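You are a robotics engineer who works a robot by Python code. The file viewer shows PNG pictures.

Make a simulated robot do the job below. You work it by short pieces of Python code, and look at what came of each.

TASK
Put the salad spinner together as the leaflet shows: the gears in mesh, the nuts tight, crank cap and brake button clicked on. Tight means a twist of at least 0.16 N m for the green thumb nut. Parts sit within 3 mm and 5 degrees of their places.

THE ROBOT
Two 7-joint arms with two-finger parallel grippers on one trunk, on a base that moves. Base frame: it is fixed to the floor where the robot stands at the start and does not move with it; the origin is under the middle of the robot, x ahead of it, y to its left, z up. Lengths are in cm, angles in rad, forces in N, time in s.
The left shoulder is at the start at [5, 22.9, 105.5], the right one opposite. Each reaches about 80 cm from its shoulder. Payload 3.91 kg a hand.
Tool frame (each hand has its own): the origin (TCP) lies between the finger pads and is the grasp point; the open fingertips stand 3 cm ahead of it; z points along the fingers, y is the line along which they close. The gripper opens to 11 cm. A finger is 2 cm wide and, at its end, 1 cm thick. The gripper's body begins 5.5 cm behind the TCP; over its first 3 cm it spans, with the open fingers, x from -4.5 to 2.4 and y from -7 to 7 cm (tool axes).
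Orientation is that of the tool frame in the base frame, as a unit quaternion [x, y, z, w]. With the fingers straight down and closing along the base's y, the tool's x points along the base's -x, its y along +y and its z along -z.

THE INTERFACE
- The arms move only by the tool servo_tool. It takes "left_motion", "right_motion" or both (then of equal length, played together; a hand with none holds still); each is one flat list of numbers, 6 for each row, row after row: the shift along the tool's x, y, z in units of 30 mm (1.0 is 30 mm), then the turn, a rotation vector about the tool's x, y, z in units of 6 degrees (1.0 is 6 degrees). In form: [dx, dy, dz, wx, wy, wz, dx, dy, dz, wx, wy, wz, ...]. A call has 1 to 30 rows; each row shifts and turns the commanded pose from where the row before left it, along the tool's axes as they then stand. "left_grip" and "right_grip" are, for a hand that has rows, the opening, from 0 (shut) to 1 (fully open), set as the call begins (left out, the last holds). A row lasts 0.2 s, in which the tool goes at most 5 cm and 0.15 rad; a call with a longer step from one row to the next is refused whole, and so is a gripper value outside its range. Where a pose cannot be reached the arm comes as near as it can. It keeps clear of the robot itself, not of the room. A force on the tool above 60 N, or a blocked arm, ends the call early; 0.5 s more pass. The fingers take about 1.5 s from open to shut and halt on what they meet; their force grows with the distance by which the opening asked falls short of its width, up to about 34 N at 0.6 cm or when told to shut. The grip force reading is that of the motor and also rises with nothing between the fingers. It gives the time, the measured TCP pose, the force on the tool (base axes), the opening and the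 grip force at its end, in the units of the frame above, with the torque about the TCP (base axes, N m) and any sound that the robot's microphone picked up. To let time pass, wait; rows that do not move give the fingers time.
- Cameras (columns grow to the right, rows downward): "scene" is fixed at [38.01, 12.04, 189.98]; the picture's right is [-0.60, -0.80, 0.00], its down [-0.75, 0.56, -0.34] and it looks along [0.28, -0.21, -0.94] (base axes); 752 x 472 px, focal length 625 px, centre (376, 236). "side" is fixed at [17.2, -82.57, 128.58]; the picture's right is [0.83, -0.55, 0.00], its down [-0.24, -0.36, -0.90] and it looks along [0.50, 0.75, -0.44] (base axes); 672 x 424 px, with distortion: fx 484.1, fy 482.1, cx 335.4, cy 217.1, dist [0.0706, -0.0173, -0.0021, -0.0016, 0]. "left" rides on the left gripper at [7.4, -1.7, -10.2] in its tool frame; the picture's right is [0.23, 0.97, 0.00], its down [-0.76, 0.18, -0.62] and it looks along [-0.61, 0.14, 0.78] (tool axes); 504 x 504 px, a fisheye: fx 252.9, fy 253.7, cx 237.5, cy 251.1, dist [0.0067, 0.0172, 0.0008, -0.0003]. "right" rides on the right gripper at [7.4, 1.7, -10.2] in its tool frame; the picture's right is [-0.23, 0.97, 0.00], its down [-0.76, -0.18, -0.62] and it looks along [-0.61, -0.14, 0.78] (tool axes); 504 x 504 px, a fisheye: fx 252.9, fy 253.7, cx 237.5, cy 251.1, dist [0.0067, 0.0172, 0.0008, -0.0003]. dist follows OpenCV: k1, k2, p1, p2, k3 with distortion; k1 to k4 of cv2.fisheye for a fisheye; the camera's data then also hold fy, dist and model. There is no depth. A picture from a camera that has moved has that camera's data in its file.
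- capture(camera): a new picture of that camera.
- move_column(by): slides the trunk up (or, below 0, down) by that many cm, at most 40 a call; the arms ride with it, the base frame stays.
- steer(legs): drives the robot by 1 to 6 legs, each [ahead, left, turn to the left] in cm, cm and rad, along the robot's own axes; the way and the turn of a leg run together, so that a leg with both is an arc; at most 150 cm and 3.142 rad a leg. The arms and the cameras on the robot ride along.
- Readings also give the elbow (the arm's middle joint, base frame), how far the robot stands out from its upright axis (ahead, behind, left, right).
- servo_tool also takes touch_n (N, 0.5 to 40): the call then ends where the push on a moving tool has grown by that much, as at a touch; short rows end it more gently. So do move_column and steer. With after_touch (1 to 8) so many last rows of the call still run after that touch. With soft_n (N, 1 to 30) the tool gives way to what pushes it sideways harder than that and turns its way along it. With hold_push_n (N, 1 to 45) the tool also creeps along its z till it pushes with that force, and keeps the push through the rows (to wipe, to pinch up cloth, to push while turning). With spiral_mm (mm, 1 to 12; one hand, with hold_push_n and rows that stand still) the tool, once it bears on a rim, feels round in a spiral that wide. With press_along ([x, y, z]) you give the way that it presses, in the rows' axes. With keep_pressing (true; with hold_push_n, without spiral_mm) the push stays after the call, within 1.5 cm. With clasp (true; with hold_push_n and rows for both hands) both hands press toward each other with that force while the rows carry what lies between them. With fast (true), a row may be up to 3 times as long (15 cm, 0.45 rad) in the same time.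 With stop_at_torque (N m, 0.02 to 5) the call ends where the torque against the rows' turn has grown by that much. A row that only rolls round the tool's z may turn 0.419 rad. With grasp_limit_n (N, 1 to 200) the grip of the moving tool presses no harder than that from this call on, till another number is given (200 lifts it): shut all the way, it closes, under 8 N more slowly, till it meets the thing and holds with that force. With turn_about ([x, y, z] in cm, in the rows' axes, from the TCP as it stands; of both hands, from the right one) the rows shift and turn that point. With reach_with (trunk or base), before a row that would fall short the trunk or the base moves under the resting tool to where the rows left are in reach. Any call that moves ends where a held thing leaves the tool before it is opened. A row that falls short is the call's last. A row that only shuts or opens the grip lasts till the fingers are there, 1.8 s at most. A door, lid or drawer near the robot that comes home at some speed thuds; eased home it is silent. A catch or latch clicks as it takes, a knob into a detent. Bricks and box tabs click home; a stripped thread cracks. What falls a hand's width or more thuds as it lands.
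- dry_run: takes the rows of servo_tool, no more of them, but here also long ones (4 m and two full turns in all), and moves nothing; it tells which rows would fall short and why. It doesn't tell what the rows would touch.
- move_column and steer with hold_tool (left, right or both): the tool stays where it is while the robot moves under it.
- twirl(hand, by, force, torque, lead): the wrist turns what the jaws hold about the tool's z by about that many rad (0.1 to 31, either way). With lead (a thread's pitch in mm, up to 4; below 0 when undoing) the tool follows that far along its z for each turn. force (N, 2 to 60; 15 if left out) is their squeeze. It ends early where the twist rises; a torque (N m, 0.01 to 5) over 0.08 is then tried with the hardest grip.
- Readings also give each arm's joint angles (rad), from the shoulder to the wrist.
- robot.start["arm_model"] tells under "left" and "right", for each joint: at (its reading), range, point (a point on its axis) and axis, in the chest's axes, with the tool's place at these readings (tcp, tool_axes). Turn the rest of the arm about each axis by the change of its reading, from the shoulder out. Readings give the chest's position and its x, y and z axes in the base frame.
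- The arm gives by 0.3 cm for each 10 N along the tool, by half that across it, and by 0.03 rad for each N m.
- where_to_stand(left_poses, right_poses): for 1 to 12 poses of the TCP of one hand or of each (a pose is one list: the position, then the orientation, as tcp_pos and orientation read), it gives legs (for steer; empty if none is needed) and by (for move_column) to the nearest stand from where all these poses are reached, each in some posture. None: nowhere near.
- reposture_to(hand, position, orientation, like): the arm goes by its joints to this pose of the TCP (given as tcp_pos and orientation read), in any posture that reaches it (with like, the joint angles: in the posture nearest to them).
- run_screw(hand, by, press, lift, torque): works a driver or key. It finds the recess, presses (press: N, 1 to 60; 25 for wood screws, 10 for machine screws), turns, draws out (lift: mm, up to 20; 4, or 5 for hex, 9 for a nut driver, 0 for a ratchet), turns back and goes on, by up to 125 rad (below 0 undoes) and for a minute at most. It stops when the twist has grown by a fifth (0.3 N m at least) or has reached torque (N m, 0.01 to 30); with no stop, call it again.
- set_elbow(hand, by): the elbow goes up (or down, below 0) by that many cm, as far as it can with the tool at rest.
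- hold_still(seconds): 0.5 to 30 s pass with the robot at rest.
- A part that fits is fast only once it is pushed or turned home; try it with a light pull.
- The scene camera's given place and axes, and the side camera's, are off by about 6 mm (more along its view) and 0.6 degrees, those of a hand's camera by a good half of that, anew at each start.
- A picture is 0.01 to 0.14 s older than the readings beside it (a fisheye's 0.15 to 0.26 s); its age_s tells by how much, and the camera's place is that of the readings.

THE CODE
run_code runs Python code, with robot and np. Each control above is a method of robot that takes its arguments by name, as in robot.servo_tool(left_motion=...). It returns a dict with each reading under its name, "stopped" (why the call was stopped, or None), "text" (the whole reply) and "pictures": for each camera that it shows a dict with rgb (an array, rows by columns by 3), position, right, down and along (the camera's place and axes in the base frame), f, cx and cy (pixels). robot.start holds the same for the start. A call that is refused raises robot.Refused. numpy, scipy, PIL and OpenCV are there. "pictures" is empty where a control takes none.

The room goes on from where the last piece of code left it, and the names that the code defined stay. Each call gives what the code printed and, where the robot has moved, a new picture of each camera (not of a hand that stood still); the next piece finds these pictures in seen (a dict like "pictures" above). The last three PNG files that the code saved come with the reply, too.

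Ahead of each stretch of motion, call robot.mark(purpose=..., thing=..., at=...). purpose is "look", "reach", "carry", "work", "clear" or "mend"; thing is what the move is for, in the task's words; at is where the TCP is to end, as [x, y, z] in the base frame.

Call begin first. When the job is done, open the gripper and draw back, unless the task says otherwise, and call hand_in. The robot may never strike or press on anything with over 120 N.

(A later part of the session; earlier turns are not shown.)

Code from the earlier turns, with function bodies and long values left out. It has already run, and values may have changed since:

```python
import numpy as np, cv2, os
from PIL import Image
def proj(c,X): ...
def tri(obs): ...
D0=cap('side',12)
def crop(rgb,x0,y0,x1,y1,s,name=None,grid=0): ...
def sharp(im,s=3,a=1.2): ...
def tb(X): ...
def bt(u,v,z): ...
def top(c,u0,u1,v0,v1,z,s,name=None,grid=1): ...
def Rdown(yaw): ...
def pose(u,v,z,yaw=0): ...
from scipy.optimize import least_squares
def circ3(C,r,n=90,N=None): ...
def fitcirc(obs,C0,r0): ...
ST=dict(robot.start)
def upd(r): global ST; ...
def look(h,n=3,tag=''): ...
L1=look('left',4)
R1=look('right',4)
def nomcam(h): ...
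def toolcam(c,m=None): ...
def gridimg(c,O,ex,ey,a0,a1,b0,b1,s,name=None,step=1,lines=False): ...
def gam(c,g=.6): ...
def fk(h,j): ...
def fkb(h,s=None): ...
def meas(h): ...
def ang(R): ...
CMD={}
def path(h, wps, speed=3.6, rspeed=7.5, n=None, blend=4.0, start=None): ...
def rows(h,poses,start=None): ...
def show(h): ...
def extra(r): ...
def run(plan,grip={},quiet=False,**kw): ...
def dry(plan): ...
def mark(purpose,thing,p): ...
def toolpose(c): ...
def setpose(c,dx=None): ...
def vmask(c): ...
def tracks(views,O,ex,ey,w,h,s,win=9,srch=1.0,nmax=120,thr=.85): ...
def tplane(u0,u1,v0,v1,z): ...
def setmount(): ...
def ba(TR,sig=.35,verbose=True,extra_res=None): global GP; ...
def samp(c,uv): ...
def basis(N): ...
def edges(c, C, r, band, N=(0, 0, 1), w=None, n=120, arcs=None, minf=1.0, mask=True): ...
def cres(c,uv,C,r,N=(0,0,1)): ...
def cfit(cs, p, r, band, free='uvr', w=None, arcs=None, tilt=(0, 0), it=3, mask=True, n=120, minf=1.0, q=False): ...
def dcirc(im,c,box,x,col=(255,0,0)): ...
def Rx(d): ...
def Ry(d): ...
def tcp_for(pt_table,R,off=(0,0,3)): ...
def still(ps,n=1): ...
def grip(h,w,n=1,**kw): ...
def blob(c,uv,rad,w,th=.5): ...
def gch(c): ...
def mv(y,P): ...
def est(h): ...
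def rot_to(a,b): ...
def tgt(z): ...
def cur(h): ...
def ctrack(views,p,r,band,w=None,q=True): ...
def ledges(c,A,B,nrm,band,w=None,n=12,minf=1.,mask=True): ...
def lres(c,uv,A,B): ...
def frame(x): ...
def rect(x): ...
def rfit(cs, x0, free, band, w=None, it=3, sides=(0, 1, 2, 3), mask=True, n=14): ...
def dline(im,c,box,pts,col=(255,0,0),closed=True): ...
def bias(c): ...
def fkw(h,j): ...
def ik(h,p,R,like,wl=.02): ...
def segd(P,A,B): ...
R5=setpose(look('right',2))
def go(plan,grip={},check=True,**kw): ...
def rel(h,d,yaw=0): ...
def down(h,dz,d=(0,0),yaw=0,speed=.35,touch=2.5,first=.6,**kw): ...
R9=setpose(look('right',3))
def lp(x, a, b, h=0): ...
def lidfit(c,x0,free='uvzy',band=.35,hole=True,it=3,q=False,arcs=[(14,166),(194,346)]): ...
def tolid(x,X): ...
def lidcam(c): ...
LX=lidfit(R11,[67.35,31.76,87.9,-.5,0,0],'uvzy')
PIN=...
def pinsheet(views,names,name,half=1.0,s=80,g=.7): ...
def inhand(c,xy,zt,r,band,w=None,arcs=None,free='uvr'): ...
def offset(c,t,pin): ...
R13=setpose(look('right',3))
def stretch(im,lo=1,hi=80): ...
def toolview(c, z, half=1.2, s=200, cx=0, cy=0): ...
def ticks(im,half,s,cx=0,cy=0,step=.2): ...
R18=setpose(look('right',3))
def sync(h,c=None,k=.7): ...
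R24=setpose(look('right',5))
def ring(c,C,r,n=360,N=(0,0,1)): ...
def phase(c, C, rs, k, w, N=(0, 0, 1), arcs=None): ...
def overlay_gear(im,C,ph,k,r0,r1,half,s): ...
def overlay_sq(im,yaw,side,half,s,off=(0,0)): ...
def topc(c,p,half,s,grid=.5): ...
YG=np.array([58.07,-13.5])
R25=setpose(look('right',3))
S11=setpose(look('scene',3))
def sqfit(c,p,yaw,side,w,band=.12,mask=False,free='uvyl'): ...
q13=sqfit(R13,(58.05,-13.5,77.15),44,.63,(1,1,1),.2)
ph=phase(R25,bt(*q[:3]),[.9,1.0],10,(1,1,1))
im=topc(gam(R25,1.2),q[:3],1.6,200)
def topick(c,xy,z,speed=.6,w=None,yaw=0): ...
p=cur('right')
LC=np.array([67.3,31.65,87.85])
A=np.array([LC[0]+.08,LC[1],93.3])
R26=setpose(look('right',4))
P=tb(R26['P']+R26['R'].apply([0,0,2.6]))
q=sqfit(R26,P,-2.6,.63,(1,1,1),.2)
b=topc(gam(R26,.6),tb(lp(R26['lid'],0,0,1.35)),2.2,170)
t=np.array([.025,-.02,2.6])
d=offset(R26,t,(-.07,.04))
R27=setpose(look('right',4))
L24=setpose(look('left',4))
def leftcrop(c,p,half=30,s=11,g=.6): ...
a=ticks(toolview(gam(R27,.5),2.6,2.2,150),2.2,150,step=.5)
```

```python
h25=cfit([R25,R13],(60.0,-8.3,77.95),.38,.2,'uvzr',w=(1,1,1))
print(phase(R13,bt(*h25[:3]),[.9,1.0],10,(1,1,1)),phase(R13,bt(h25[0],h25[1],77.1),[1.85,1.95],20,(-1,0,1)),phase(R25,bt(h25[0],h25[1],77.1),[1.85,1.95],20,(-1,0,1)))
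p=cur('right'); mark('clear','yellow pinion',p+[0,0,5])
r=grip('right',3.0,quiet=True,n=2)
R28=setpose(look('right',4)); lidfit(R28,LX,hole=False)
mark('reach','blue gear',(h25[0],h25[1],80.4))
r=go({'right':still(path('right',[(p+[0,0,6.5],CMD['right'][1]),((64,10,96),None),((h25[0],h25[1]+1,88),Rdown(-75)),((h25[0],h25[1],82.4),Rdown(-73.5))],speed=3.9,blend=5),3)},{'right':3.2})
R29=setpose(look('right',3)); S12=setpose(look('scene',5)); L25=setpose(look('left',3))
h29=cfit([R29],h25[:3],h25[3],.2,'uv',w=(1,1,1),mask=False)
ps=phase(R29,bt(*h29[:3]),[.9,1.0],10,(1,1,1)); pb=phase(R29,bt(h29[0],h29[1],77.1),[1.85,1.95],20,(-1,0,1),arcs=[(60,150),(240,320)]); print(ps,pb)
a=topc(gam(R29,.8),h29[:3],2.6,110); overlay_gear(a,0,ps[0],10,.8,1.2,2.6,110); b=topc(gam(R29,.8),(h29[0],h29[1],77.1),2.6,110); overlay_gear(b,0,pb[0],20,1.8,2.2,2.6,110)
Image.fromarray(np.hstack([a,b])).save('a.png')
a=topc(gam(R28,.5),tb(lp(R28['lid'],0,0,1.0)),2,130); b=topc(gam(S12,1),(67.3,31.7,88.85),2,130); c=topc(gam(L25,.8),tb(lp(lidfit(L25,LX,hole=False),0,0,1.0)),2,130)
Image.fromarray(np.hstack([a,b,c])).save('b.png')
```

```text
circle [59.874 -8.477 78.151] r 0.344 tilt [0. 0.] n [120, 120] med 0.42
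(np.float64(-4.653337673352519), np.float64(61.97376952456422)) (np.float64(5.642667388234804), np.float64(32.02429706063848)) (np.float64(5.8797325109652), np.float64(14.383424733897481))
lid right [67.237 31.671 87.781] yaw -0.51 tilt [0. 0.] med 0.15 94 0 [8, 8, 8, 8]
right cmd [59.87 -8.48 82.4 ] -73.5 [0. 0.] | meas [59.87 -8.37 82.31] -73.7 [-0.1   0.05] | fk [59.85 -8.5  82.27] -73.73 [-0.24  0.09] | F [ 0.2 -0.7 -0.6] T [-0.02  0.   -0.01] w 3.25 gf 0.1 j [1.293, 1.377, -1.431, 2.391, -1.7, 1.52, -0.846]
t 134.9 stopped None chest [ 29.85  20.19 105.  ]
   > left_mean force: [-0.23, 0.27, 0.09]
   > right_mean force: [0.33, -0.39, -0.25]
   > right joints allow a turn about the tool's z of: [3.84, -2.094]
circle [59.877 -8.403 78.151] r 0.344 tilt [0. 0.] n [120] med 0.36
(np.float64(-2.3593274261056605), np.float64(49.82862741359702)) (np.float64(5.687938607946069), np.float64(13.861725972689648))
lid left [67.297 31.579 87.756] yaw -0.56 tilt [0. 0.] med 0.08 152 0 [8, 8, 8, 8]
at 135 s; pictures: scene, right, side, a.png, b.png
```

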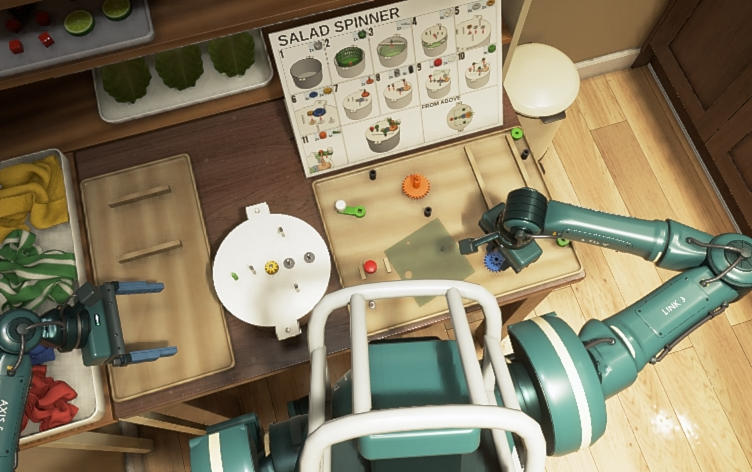

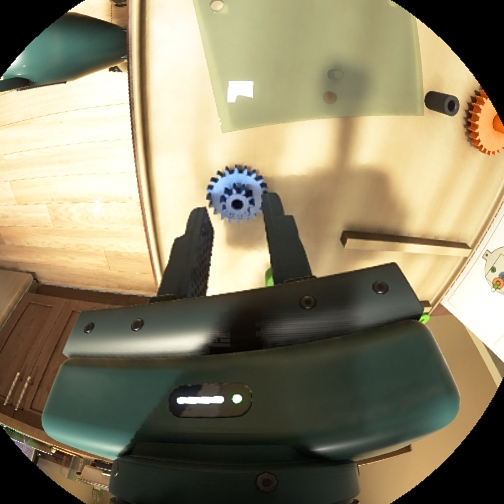

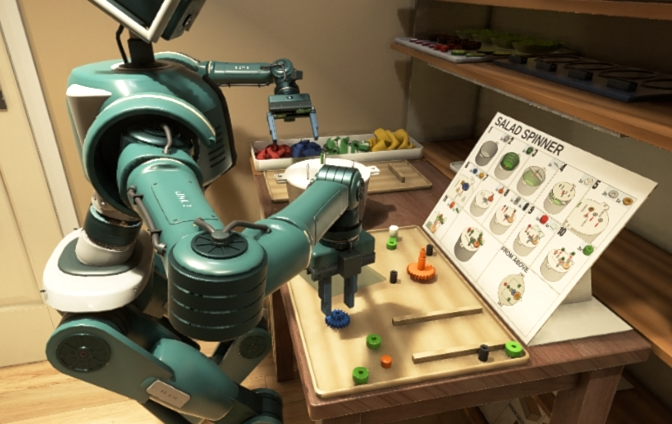

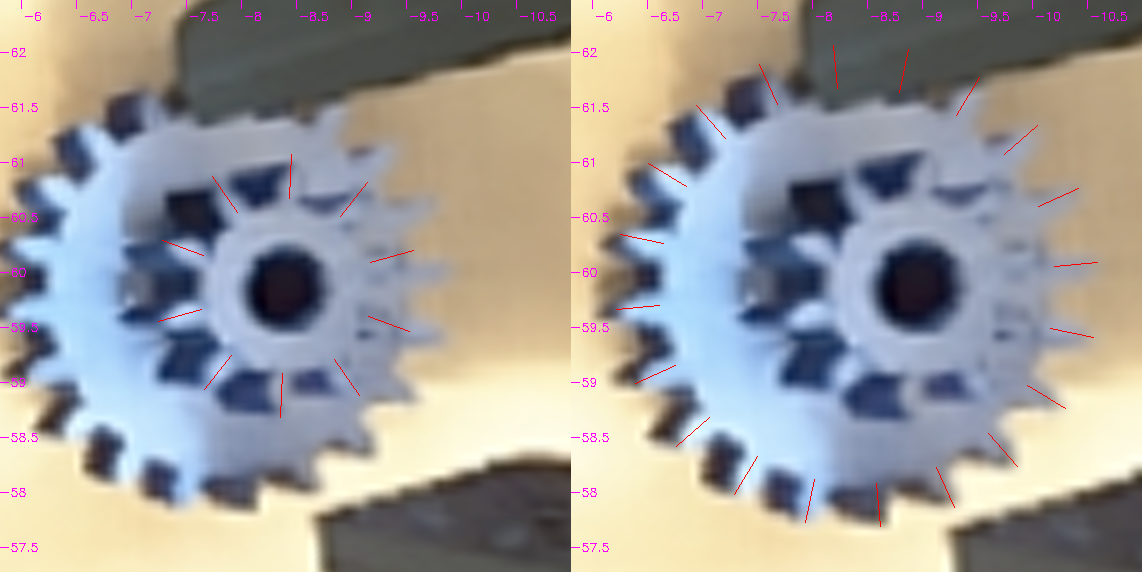

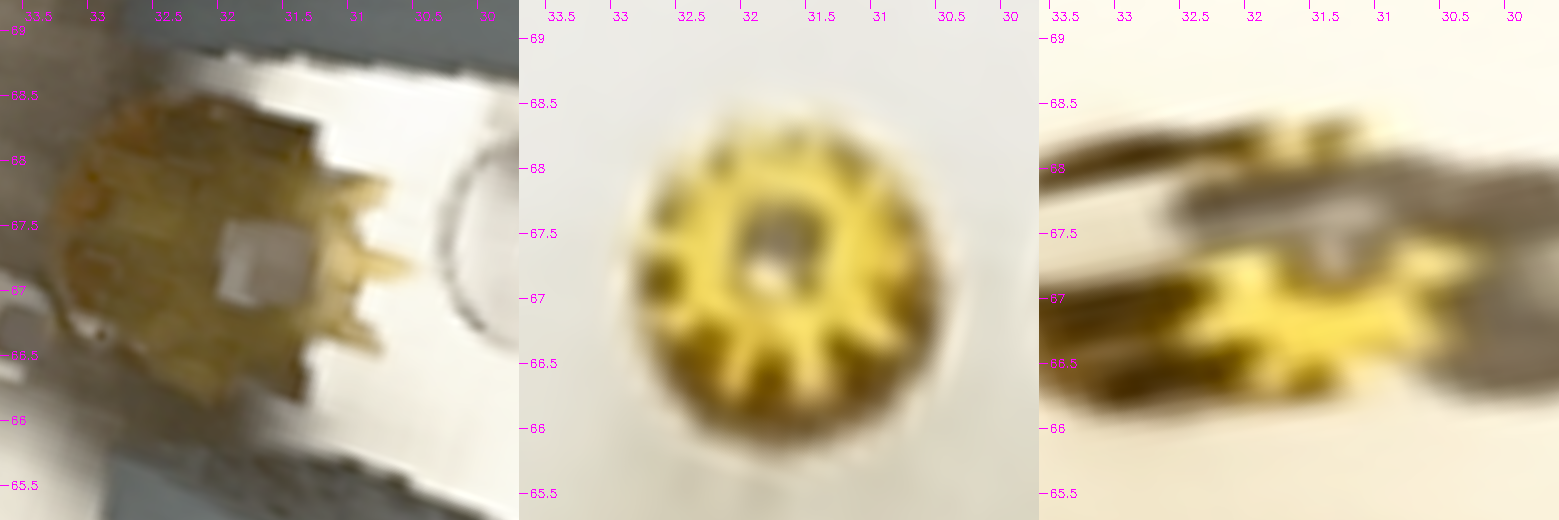

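```python
topick(R29,h29,80.52,yaw=-1.3)
r=grip('right',0,grasp_limit_n=14); assert 2.0<ST['right_grip_width']<2.5
R30=setpose(look('right',3)); print(tb(R30['P']))
sync('right',k=.5); p=cur('right'); A=np.array([LC[0]+.05,LC[1]-3.0,94.4])
mark('carry','blue gear',A-[0,0,2.5])
r=go({'right':still(path('right',[(p+[0,.5,8],CMD['right'][1]),((64,10,97),None),(A+[0,-4,2.5],Rdown(-88.3)),(A+[0,0,.8],None),(A,Rdown(-88.3))],speed=3.9,blend=4),3)})
R31=setpose(look('right',4)); lidfit(R31,LX,hole=False); L26=setpose(look('left',4))
zt=tb(R30['P'])[2]-78.15; print(zt)
t0,x=inhand(R30,(0,0),zt,.35,.2,(1,1,1)); t,x=inhand(R31,t0[:2],zt,.35,.15,None); offset(R31,t,'blue')
a=ticks(toolview(gam(R31,.6),zt,2.6,130),2.6,130,step=.5); b=ticks(toolview(gam(R30,.6),zt,2.6,130),2.6,130,step=.5)
Image.fromarray(np.hstack([a,b])).save('a.png')
Cb=tb(R31['P']+R31['R'].apply([t[0],t[1],zt+.95])); pb=phase(R31,bt(*Cb),[1.85,1.95],20,(0,0,1),arcs=[(55,125)]); print(pb)
a=topc(gam(R31,.5),Cb,3.4,100); overlay_gear(a,0,pb[0],20,1.8,2.2,3.4,100); Y=tb(lp(R31['lid'],0,0,1.0)); b=topc(gam(R31,.5),Y,3.4,100); overlay_gear(b,0,-94.3,10,.8,1.2,3.4,100)
Image.fromarray(np.hstack([a,b])).save('b.png')
```

```text
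right cmd [59.93 -8.45 80.64] -74.8 [0. 0.] | meas [59.92 -8.44 80.46] -74.76 [-0.05  0.15] | fk [59.95 -8.47 80.51] -74.76 [-0.2  0.1] | F [-0.3  0.2  0.1] T [0.05 0.02 0.02] w 2.15 gf 12.1 j [1.251, 1.367, -1.457, 2.377, -1.756, 1.48, -0.827]
t 137.0 stopped None chest [ 29.85  20.19 105.  ]
   > left_mean force: [-0.24, 0.14, 0.18]
   > right_mean force: [-0.14, 0.03, 0.17]
   > right joints allow a turn about the tool's z of: [3.84, -2.094]
[59.91957625 -8.41547984 80.47418051]
right cmd [67.35 28.65 94.4 ] -88.3 [0. 0.] | meas [67.31 28.55 94.43] -87.96 [-0.25  0.03] | fk [67.31 28.65 94.6 ] -88.02 [-0.32  0.13] | F [-0.   0.3 -0.4] T [-0.01 -0.03  0.02] w 2.15 gf 12.1 j [1.754, 0.012, -1.492, 1.567, -1.382, 1.649, -0.04]
t 141.1 stopped None chest [ 29.88  20.19 105.04]
   > left_mean force: [0.12, -0.29, 0.29]
   > right_mean force: [-0.13, 0.24, -0.63]
   > right joints allow a turn about the tool's z of: [3.665, -2.967]
lid right [67.243 31.663 87.839] yaw -0.3 tilt [0. 0.] med 0.14 108 0 [8, 8, 7, 8]
2.324180512501499
in hand [-0.003 -0.02   2.324] r 0.383
in hand [-2.000e-03 -3.200e-02  2.324e+00] r 0.399
offset [ 2.800e-02  4.000e-03 -4.321e+00]
(np.float64(-0.735011019933973), np.float64(6.651143408196731))
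at 141 s; pictures: scene, right, side, a.png, b.png
```

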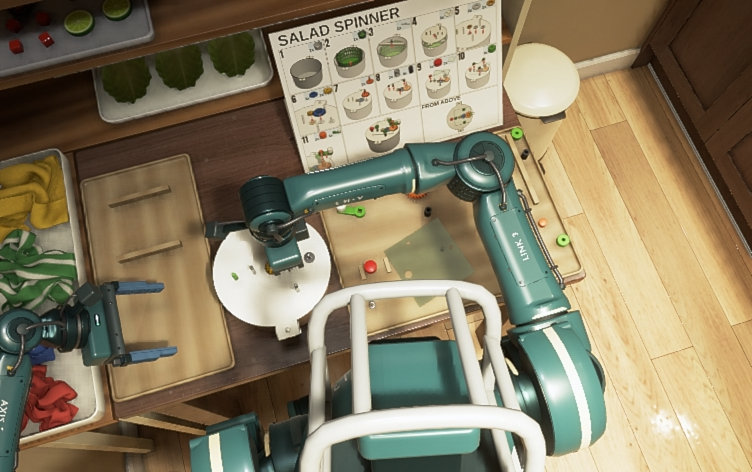

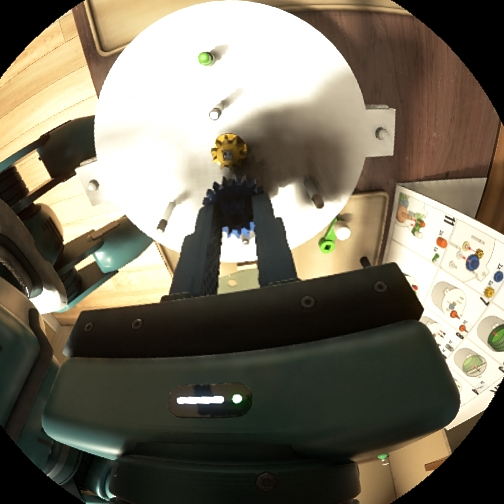

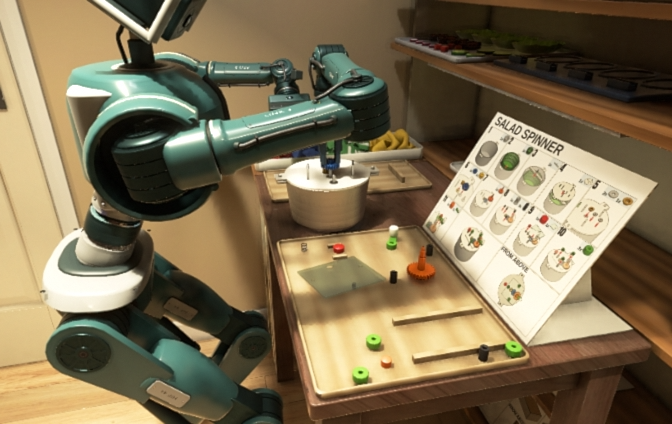

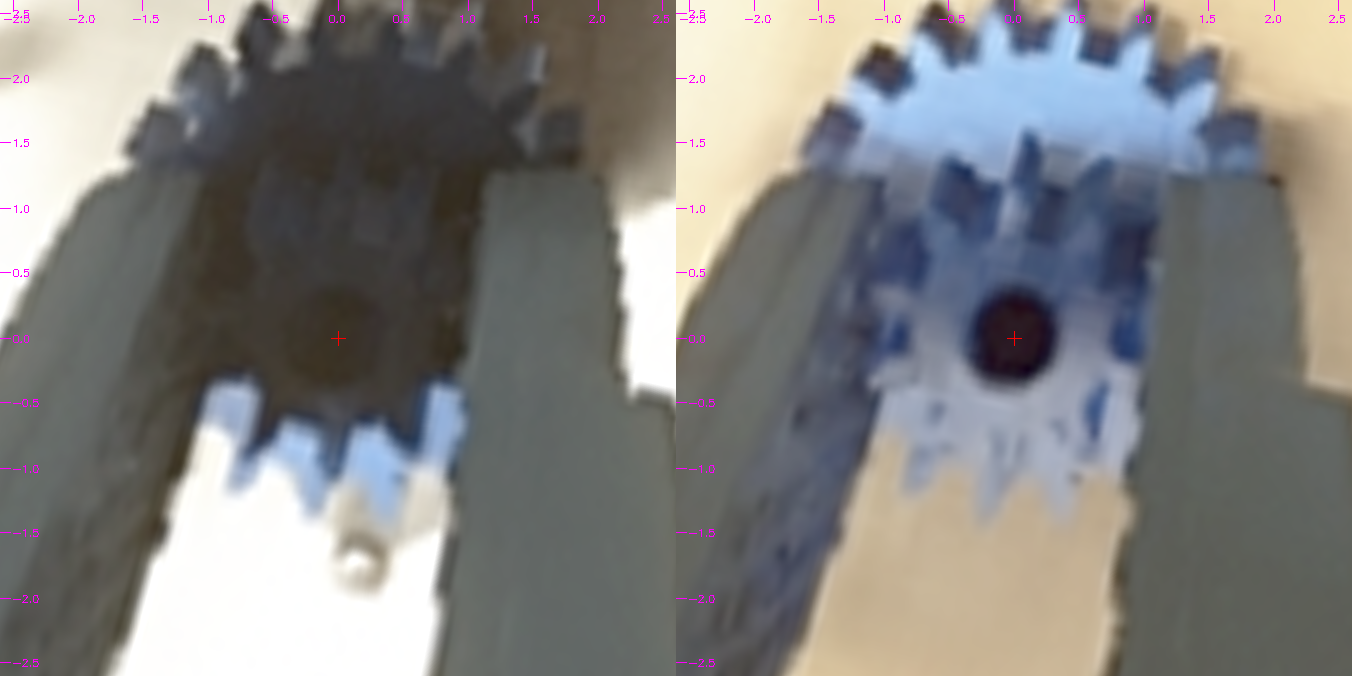

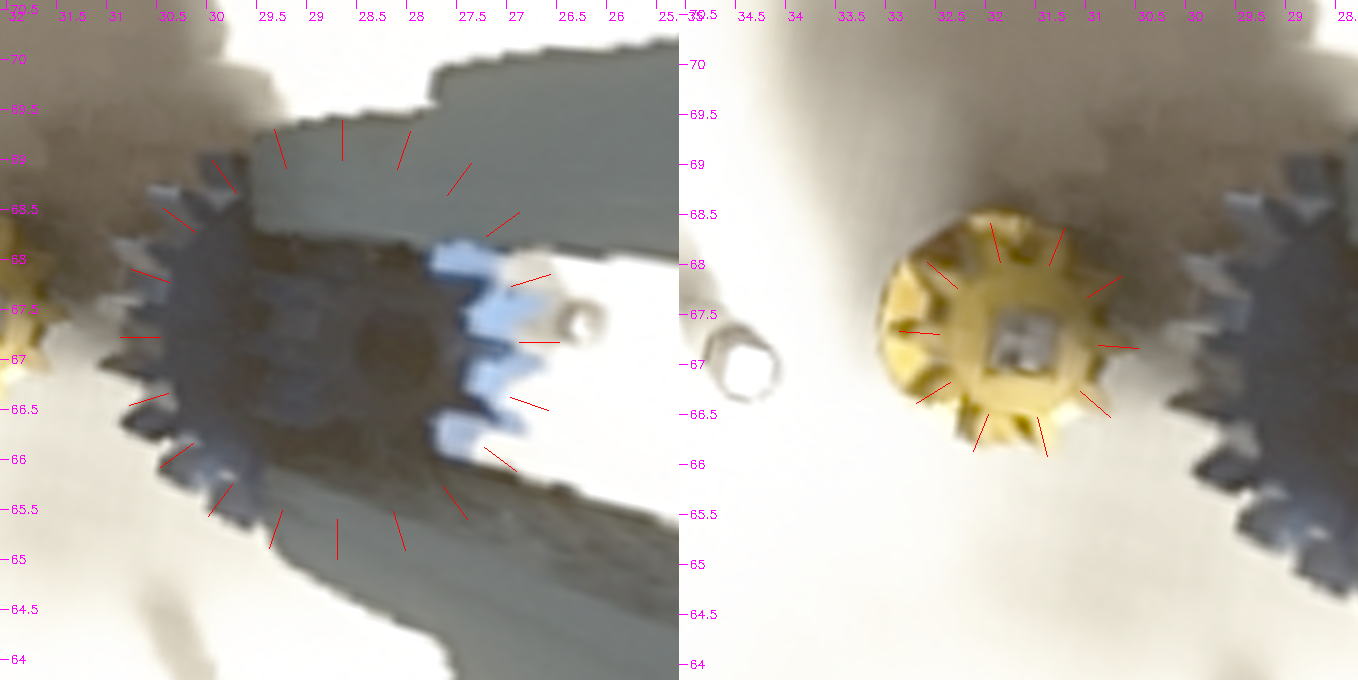

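```python
r=down('right',2.9,(.02,.01),-.3,speed=.3,touch=4.5,first=.3)
R32=setpose(look('right',4)); lidfit(R32,LX,hole=False); offset(R32,t,'blue'); L27=setpose(look('left',4))
a=ticks(toolview(gam(R32,.5),3.2,2.6,127,cx=1),2.6,127,cx=1,step=.5)
b=leftcrop(L27,(67.3,30,88.8)); Image.fromarray(np.hstack([a[:660],b[:660]])).save('a.png')
```

```text
right cmd [67.37 28.66 92.18] -88.6 [0. 0.] | meas [67.43 28.48 92.07] -88.44 [-0.19  0.13] | fk [67.36 28.6  92.23] -88.51 [-0.28  0.08] | F [ 0.4  0.  -0.2] T [ 0.   -0.01  0.01] w 2.15 gf 12.6 j [1.717, 0.016, -1.527, 1.585, -1.419, 1.613, -0.026]
t 144.0
   > right joints allow a turn about the tool's z of: [3.665, -2.967]
   > stopped in row 12 (right hand): the force on the tool changed by as much as was asked; the commanded pose now lies on the row's line, as far along as the tool got
lid right [67.306 31.576 87.799] yaw -0.4 tilt [0. 0.] med 0.15 94 0 [8, 8, 8, 8]
offset [-0.009 -0.003 -1.992]
at 144 s; pictures: scene, right, side, a.png
```

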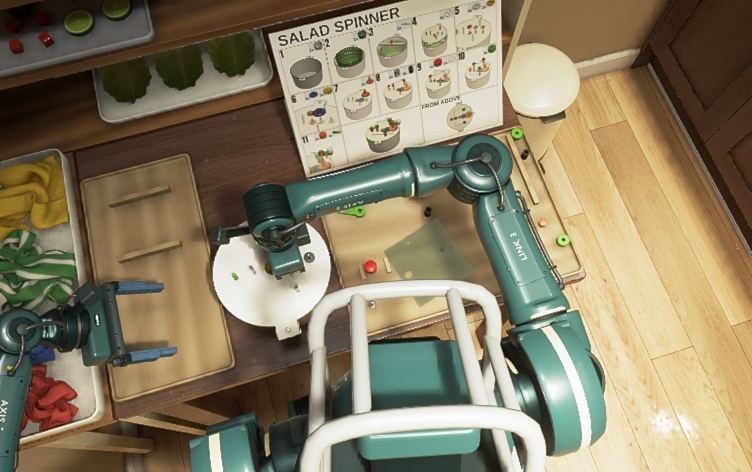

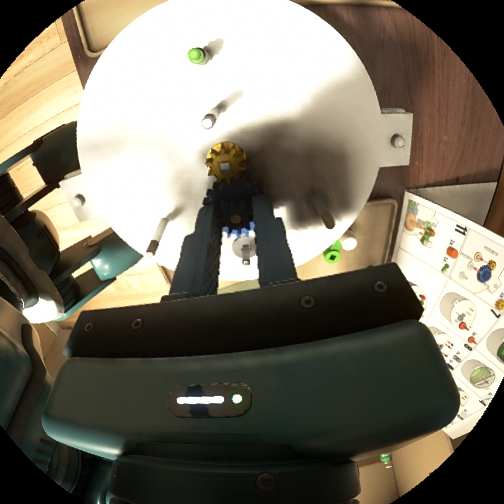

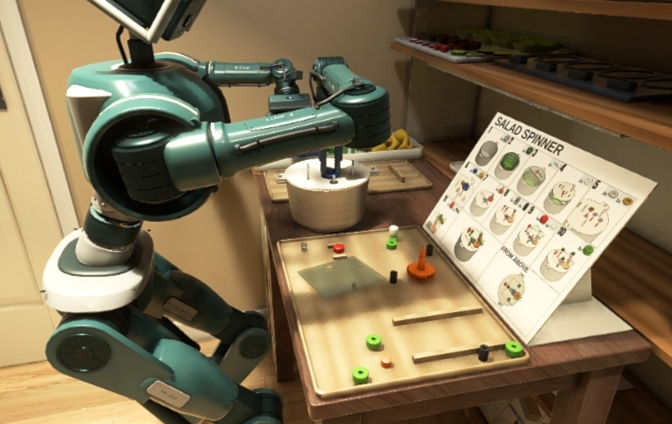

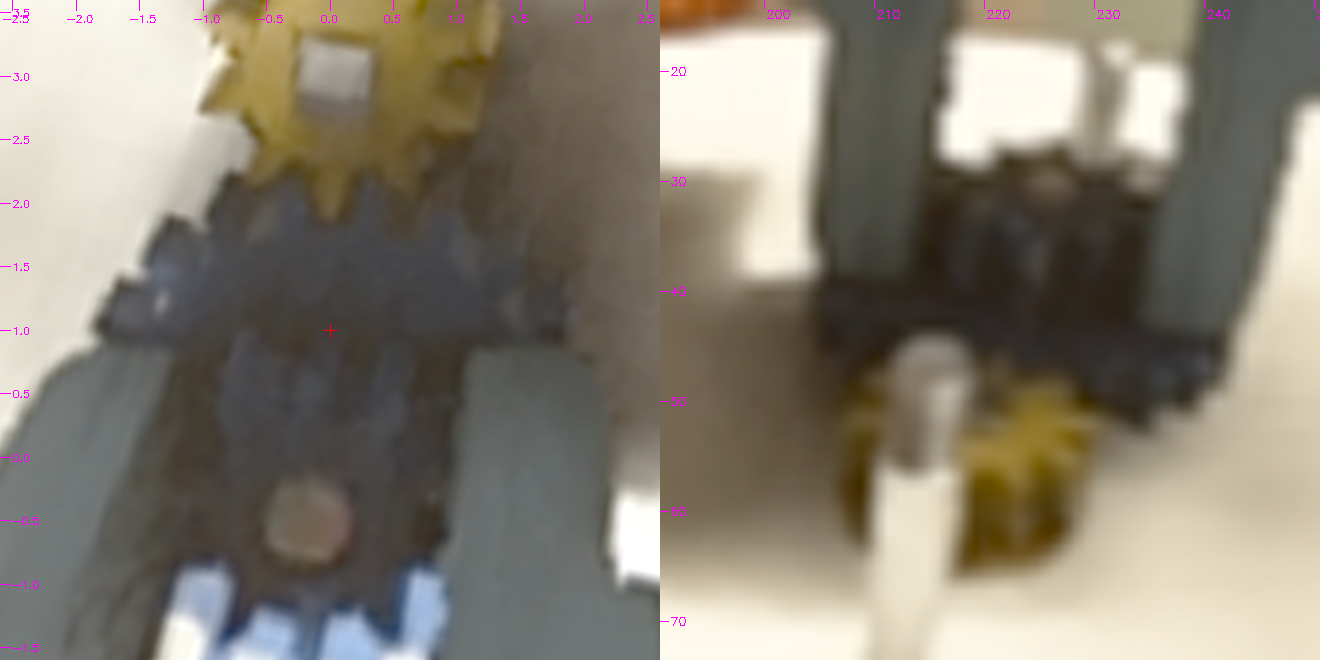

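```python
ims=[topc(c,(79.1,1.3,77.9),4,62,1) for c in(R18,R5,R9,S12,R1,L1)]
Image.fromarray(np.vstack([np.hstack(ims[:3]),np.hstack(ims[3:])])).save('a.png')
ims=[topc(c,(79.1,1.3,82.6),1.6,100,.5) for c in(R18,R5,S12,L1,D0)]
Image.fromarray(np.hstack(ims)).save('b.png')
```

```text
at 144 s; pictures: a.png, b.png
```

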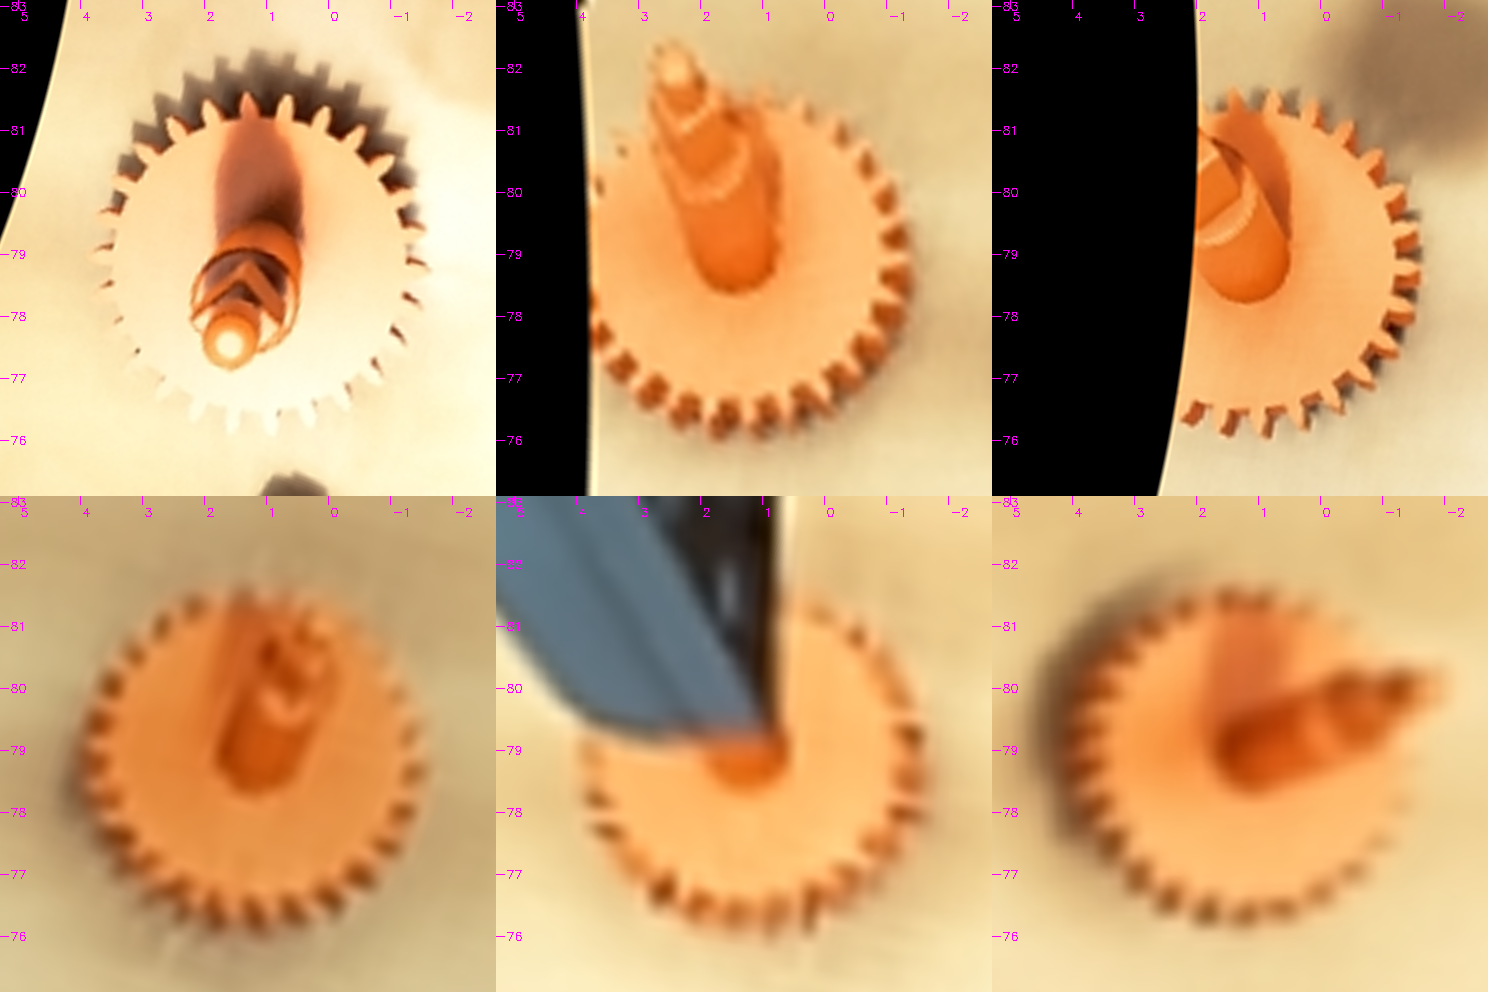

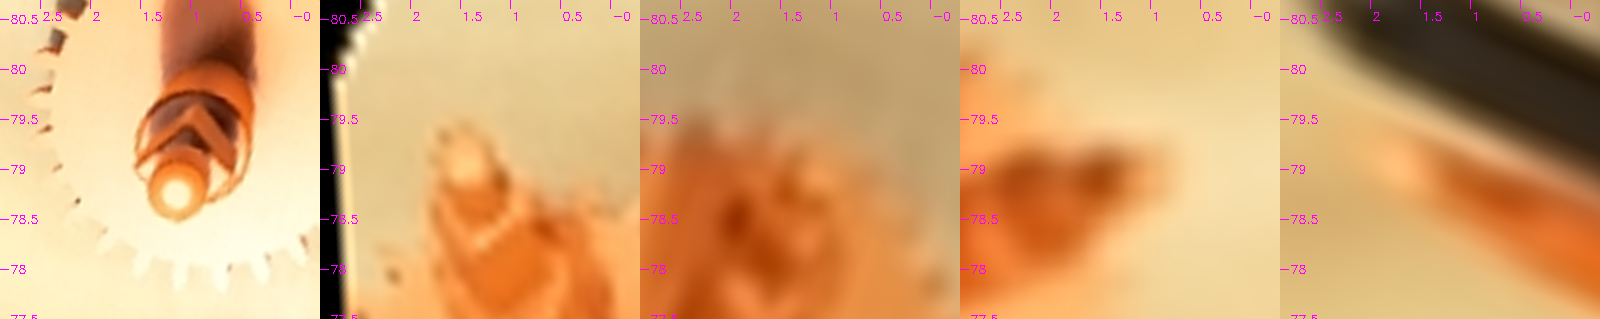

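```python
p=cur('right'); mark('clear','blue gear',p+[0,0,5])
r=grip('right',3.0,quiet=True,n=2)
R33=setpose(look('right',3)); lidfit(R33,LX,hole=False)
OG=np.array([78.88,1.15]); mark('reach','orange gear',(OG[0],OG[1],81.7))
r=go({'right':still(path('right',[(p+[0,0,5.5],CMD['right'][1]),((73,14,96),None),((OG[0],OG[1]+.5,91),Rdown(-46)),((OG[0],OG[1],86.3),Rdown(-43.3))],speed=3.6,blend=4),3)},{'right':3.0})
R34=setpose(look('right',3)); S13=setpose(look('scene',5)); L28=setpose(look('left',3))
og=cfit([R34,R18],(78.9,1.15,77.9),2.35,.25,'uvzr',w=(0,1,1),mask=True)
po=phase(R34,bt(*og[:3]),[2.5,2.6],26,(1,-1,0),arcs=[(60,200)]); print(po,phase(R18,bt(*og[:3]),[2.5,2.6],26,(1,1,1),arcs=[(-80,70)]))
a=topc(gam(R34,1),og[:3],3.4,100); overlay_gear(a,0,po[0],26,2.4,2.8,3.4,100); b=topc(S13,(67.3,30,89),3.4,100)
Image.fromarray(np.hstack([a,b])).save('a.png')
```

```text
lid right [67.313 31.584 87.793] yaw -0.31 tilt [0. 0.] med 0.14 92 0 [8, 8, 8, 8]
right cmd [78.88  1.15 86.3 ] -43.3 [0. 0.] | meas [78.83  1.23 86.02] -43.39 [ 0.11 -0.02] | fk [78.86  1.21 86.13] -43.32 [0.08 0.2 ] | F [ 0.6 -1.   0.1] T [0.01 0.03 0.01] w 3.05 gf 0.0 j [1.524, 0.717, -1.503, 1.655, -1.602, 1.607, -1.454]
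t 148.6 stopped None chest [ 29.87  20.19 105.04]
   > left_mean force: [-0.08, 0.22, -0.21]
   > right_mean force: [-0.23, -0.02, 0.04]
   > right joints allow a turn about the tool's z of: [4.363, -1.396]
circle [78.964  1.058 77.826] r 2.664 tilt [0. 0.] n [81, 94] med 1.04
(np.float64(-2.448137481381713), np.float64(4.231885013467004)) (np.float64(5.2086652396710615), np.float64(57.41707614034035))
at 149 s; pictures: scene, right, side, a.png
```

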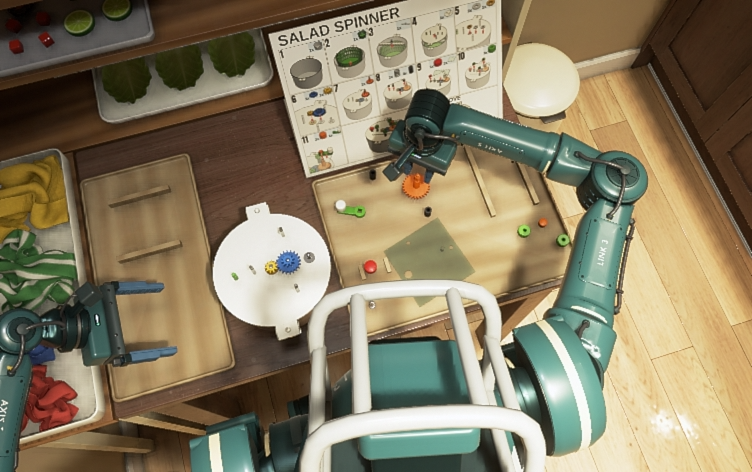

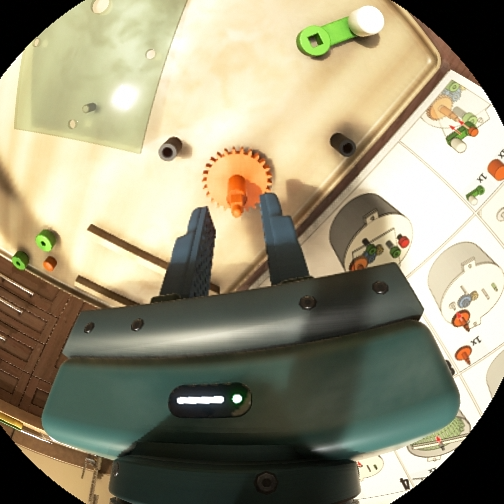

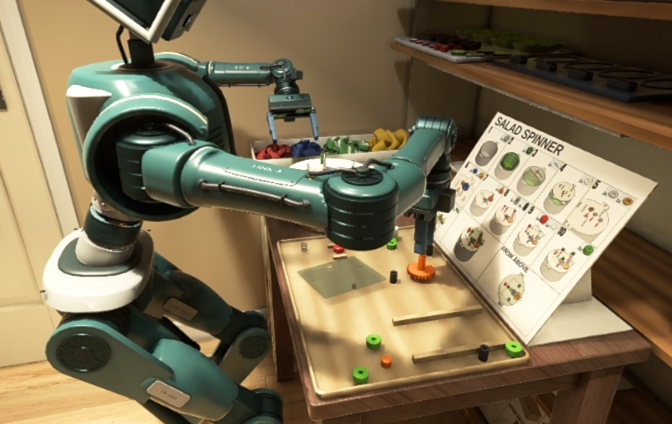

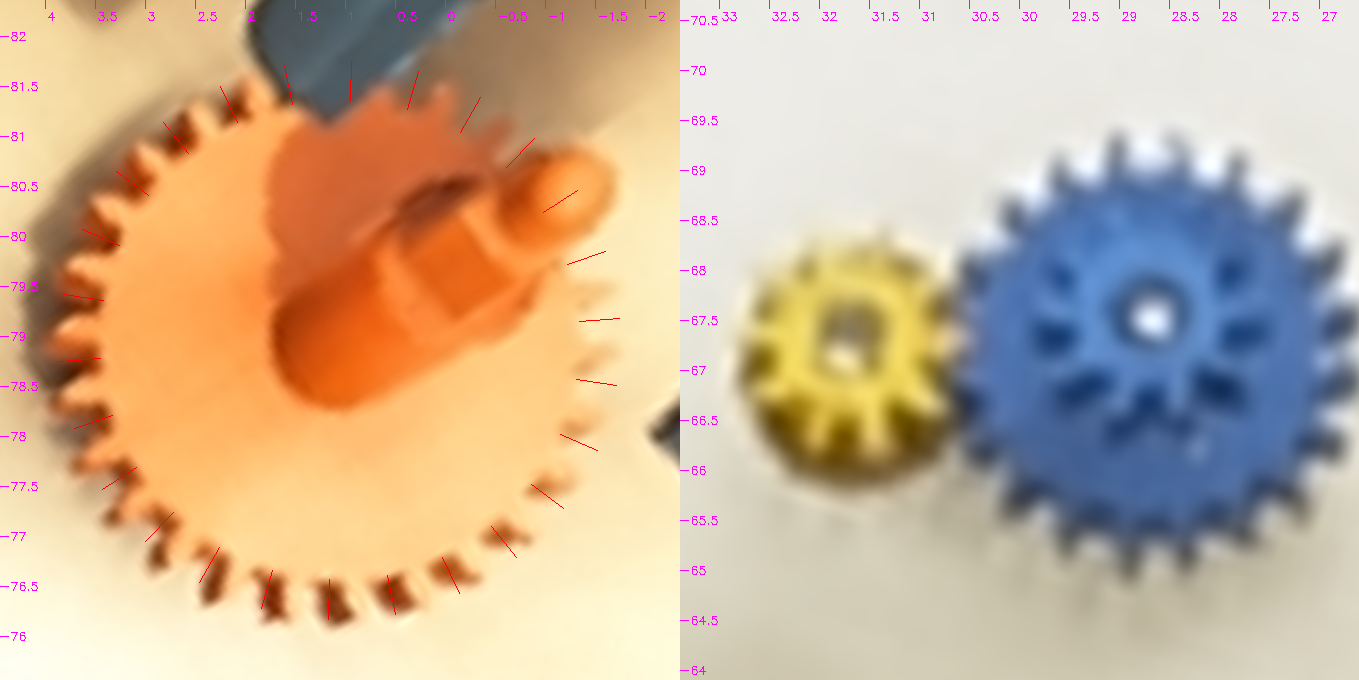

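```python
uvt34=proj(R34,bt(80.5,-1.25,og[2]))[0]; uvt18=proj(R18,bt(78.77,1.15,82.6))[0]
Xt,e=tri([(R34,uvt34),(R18,uvt18)]); print('tip',tb(Xt),e)
def gearfit(c,p,k,rs,w,arcs=None,rng=.25):
    # centre that makes the tooth harmonic strongest
    from scipy.optimize import minimize
    f=lambda y:-phase(c,bt(y[0],y[1],p[2]),rs,k,w,arcs=arcs)[1]
    s=minimize(f,np.array(p[:2]),method='Nelder-Mead',options=dict(initial_simplex=np.array(p[:2])+[[0,0],[.06,0],[0,.06]],xatol=.004,fatol=.01))
    ph=phase(c,bt(*s.x,p[2]),rs,k,w,arcs=arcs); return np.r_[s.x,p[2]],ph
g34,ph=gearfit(R34,(78.9,1.1,77.95),26,[2.45,2.55],(.3,1,0),[(30,260)]); print(g34,ph)
g18,ph=gearfit(R18,(78.9,1.1,77.95),26,[2.45,2.55],(1,.3,0),[(-130,80)]); print(g18,ph)
Xg,e=tri([(R34,proj(R34,bt(*g34))[0]),(R18,proj(R18,bt(*g18))[0])]); print('gear top',tb(Xg),e)
```

```text
tip [78.87623511  1.14953936 82.89246982] [0.04, 0.04]
[78.93614799  1.1145134  77.95      ] (np.float64(4.7787487011548), np.float64(33.02233296770855))
[78.84862827  1.15423103 77.95      ] (np.float64(3.2847132600201685), np.float64(44.48925517182435))
gear top [78.88756918  1.15621998 78.10358766] [0.02, 0.02]
at 149 s; pictures: none, as the robot has not moved
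```

```python
topick(R34,(78.88,1.16),81.65,speed=1.1)
r=grip('right',0,grasp_limit_n=16); assert 1.0<ST['right_grip_width']<1.5
R35=setpose(look('right',3)); print(tb(R35['P']))
sync('right',k=.5); p=cur('right'); A=np.array([LC[0]-.02,LC[1]-6.6,95.5])
mark('carry','orange gear',A-[0,0,2.3])
r=go({'right':still(path('right',[(p+[0,0,9],CMD['right'][1]),((73,12,98),None),(A+[.5,-3,2.2],Rdown(-90)),(A+[0,0,.8],None),(A,Rdown(-90))],speed=3.5,blend=4),3)})
R36=setpose(look('right',4)); lidfit(R36,LX,hole=False); L29=setpose(look('left',4))
zt=tb(R35['P'])[2]-78.08; print(zt)
a=ticks(toolview(gam(R36,.6),zt,3.4,100),3.4,100,step=.5); b=ticks(toolview(gam(R35,1),zt,3.4,100),3.4,100,step=.5)
Image.fromarray(np.hstack([a,b])).save('a.png')
Image.fromarray(leftcrop(L29,(67.3,27,90.5),40,9)).save('b.png')
```

```text
right cmd [78.92  1.1  81.91] -43.3 [0. 0.] | meas [78.81  1.13 81.76] -43.23 [0.14 0.09] | fk [78.91  1.14 81.83] -43.41 [0.09 0.09] | F [ 1.3  0.2 -0.1] T [ 0.02  0.01 -0.02] w 1.32 gf 9.3 j [1.468, 0.714, -1.56, 1.644, -1.653, 1.518, -1.457]
t 151.3 stopped None chest [ 29.88  20.19 105.05]
   > left_mean force: [-0.07, 0.0, -0.18]
   > right_mean force: [-0.02, 0.03, -0.08]
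   > right joints allow a turn about the tool's z of: [4.363, -1.396]
[78.83002501  1.20378714 81.73978826]
right cmd [67.28 25.05 95.5 ] -90.0 [0. 0.] | meas [67.31 24.97 95.49] -89.93 [0.07 0.09] | fk [67.21 24.98 95.3 ] -89.98 [0.02 0.19] | F [ 0.2 -0.   1. ] T [ 0.02  0.02 -0.01] w 1.3 gf 15.3 j [1.761, 0.127, -1.475, 1.677, -1.37, 1.665, -0.007]
t 155.0 stopped None chest [ 29.74  20.13 104.95]
   > left_mean force: [-0.3, 0.2, 0.39]
   > right_mean force: [0.04, -0.26, -0.21]
   > right joints allow a turn about the tool's z of: [3.665, -2.967]
lid right [67.268 31.57  87.742] yaw -0.64 tilt [0. 0.] med 0.27 82 0 [8, 8, 8, 8]
3.6597882583697583
at 155 s; pictures: scene, right, side, a.png, b.png
```

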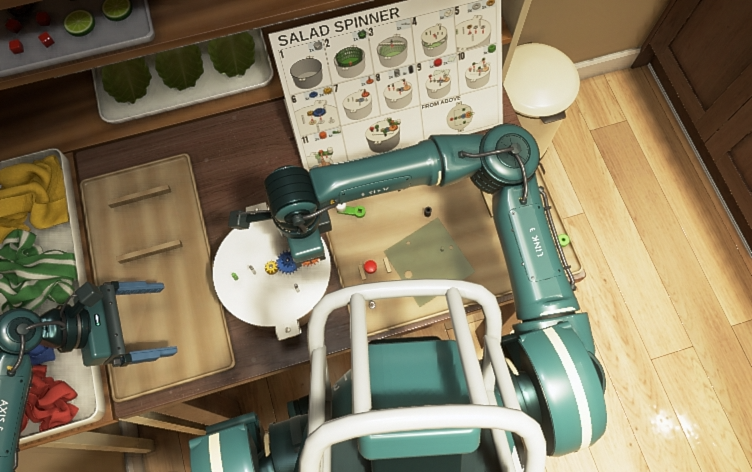

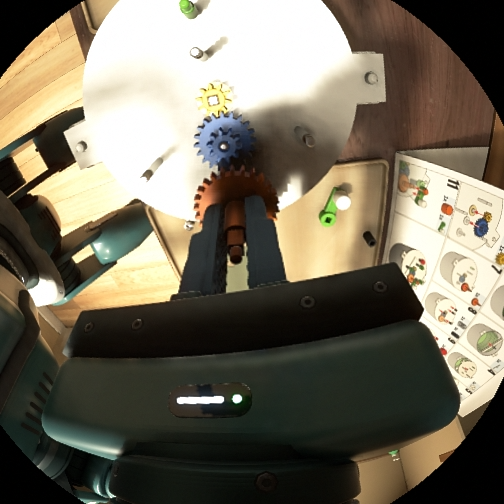

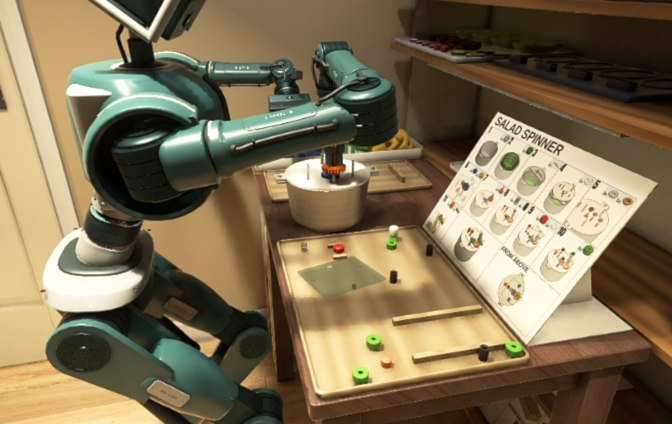

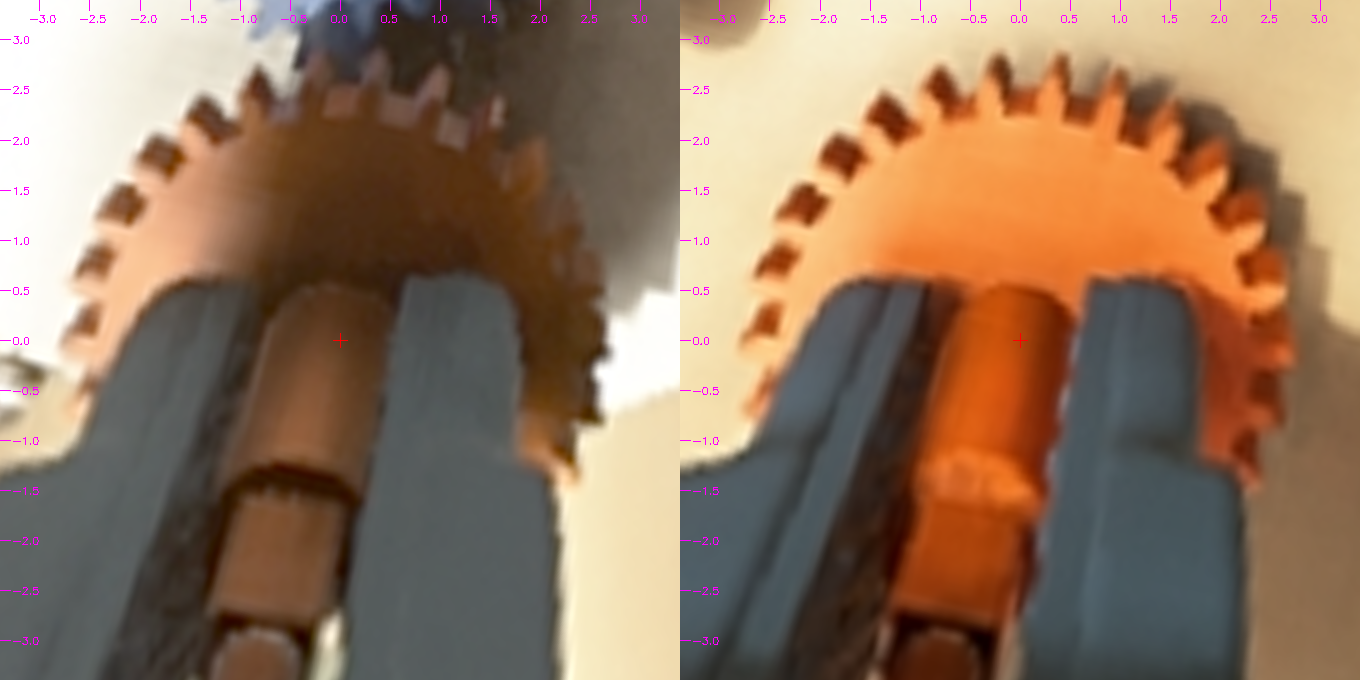

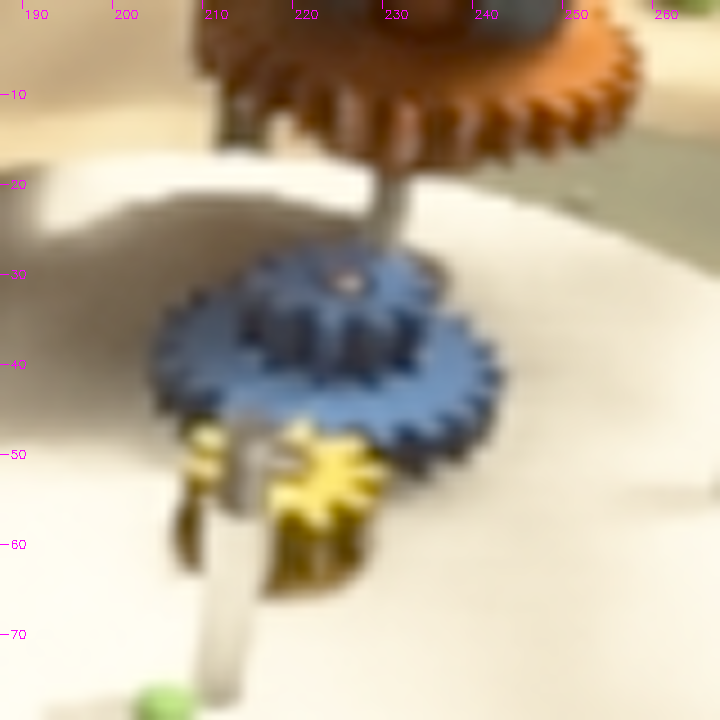

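```python
P35=tb(R35['P']+R35['R'].apply([-.11,-.03,zt])); g35,ph=gearfit(R35,P35,26,[2.45,2.55],(.3,1,0),[(136.7-100,136.7+100)]); t=R35['R'].inv().apply(bt(*g35)-R35['P']); print(t,ph, 'gap rel. to tool x',(ph[0]+6.923-(180+ang(R35['R'])[0])+6.923)%13.846-6.923)
lidfit(R36,R36['lid'],'uvzytt',hole=False); lidfit(R36,[*R36['lid'][:4],0,0],hole=False)
offset(R36,t,'orange')
B=tb(lp(R36['lid'],3,0,1.95)); pbs=phase(R36,bt(*B),[.9,1.0],10,(1,1,1)); print(pbs)
a=topc(gam(R36,.7),B,2.6,130); overlay_gear(a,0,pbs[0],10,.8,1.2,2.6,130); cv2.drawMarker(a,(338,338),(255,0,0),0,12,1); Image.fromarray(a).save('a.png')
PIN['postL']=(-3.0,0,3.65); PIN['postF']=(3.3,5.2,3.65); PIN['postN']=(3.3,-5.2,3.65); PIN['shaft']=(0,0,1.35)
pinsheet([R36,R31],['blue','shaft','postL','green','postN','postF'],'b.png',half=.8,s=130)
```

```text
[-0.12370111 -0.04650625  3.6597523 ] (np.float64(4.476803868794257), np.float64(34.477173791120144)) gap rel. to tool x -0.656196131205748
lid right [67.436 31.55  87.713] yaw -0.47 tilt [ 1.73 -0.27] med 0.15 82 0 [8, 8, 8, 8]
lid right [67.268 31.571 87.742] yaw -0.64 tilt [0. 0.] med 0.27 82 0 [8, 8, 8, 8]
offset [-0.01   0.105 -3.966]
(np.float64(-15.324868375721028), np.float64(31.517356534502845))
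Traceback (most recent call last):
  File "code75", line 8, in <module>
    pinsheet([R36,R31],['blue','shaft','postL','green','postN','postF'],'b.png',half=.8,s=130)
    ~~~~~~~~^^^^^^^^^^^^^^^^^^^^^^^^^^^^^^^^^^^^^^^^^^^^^^^^^^^^^^^^^^^^^^^^^^^^^^^^^^^^^^^^^^
  File "code48", line 37, in pinsheet
    rowsI.append(np.hstack(row))
                 ~~~~~~~~~^^^^^
ValueError: all the input array dimensions except for the concatenation axis must match exactly, but along dimension 0, the array at index 0 has size 416 and the array at index 4 has size 414
at 155 s; pictures: a.png
```

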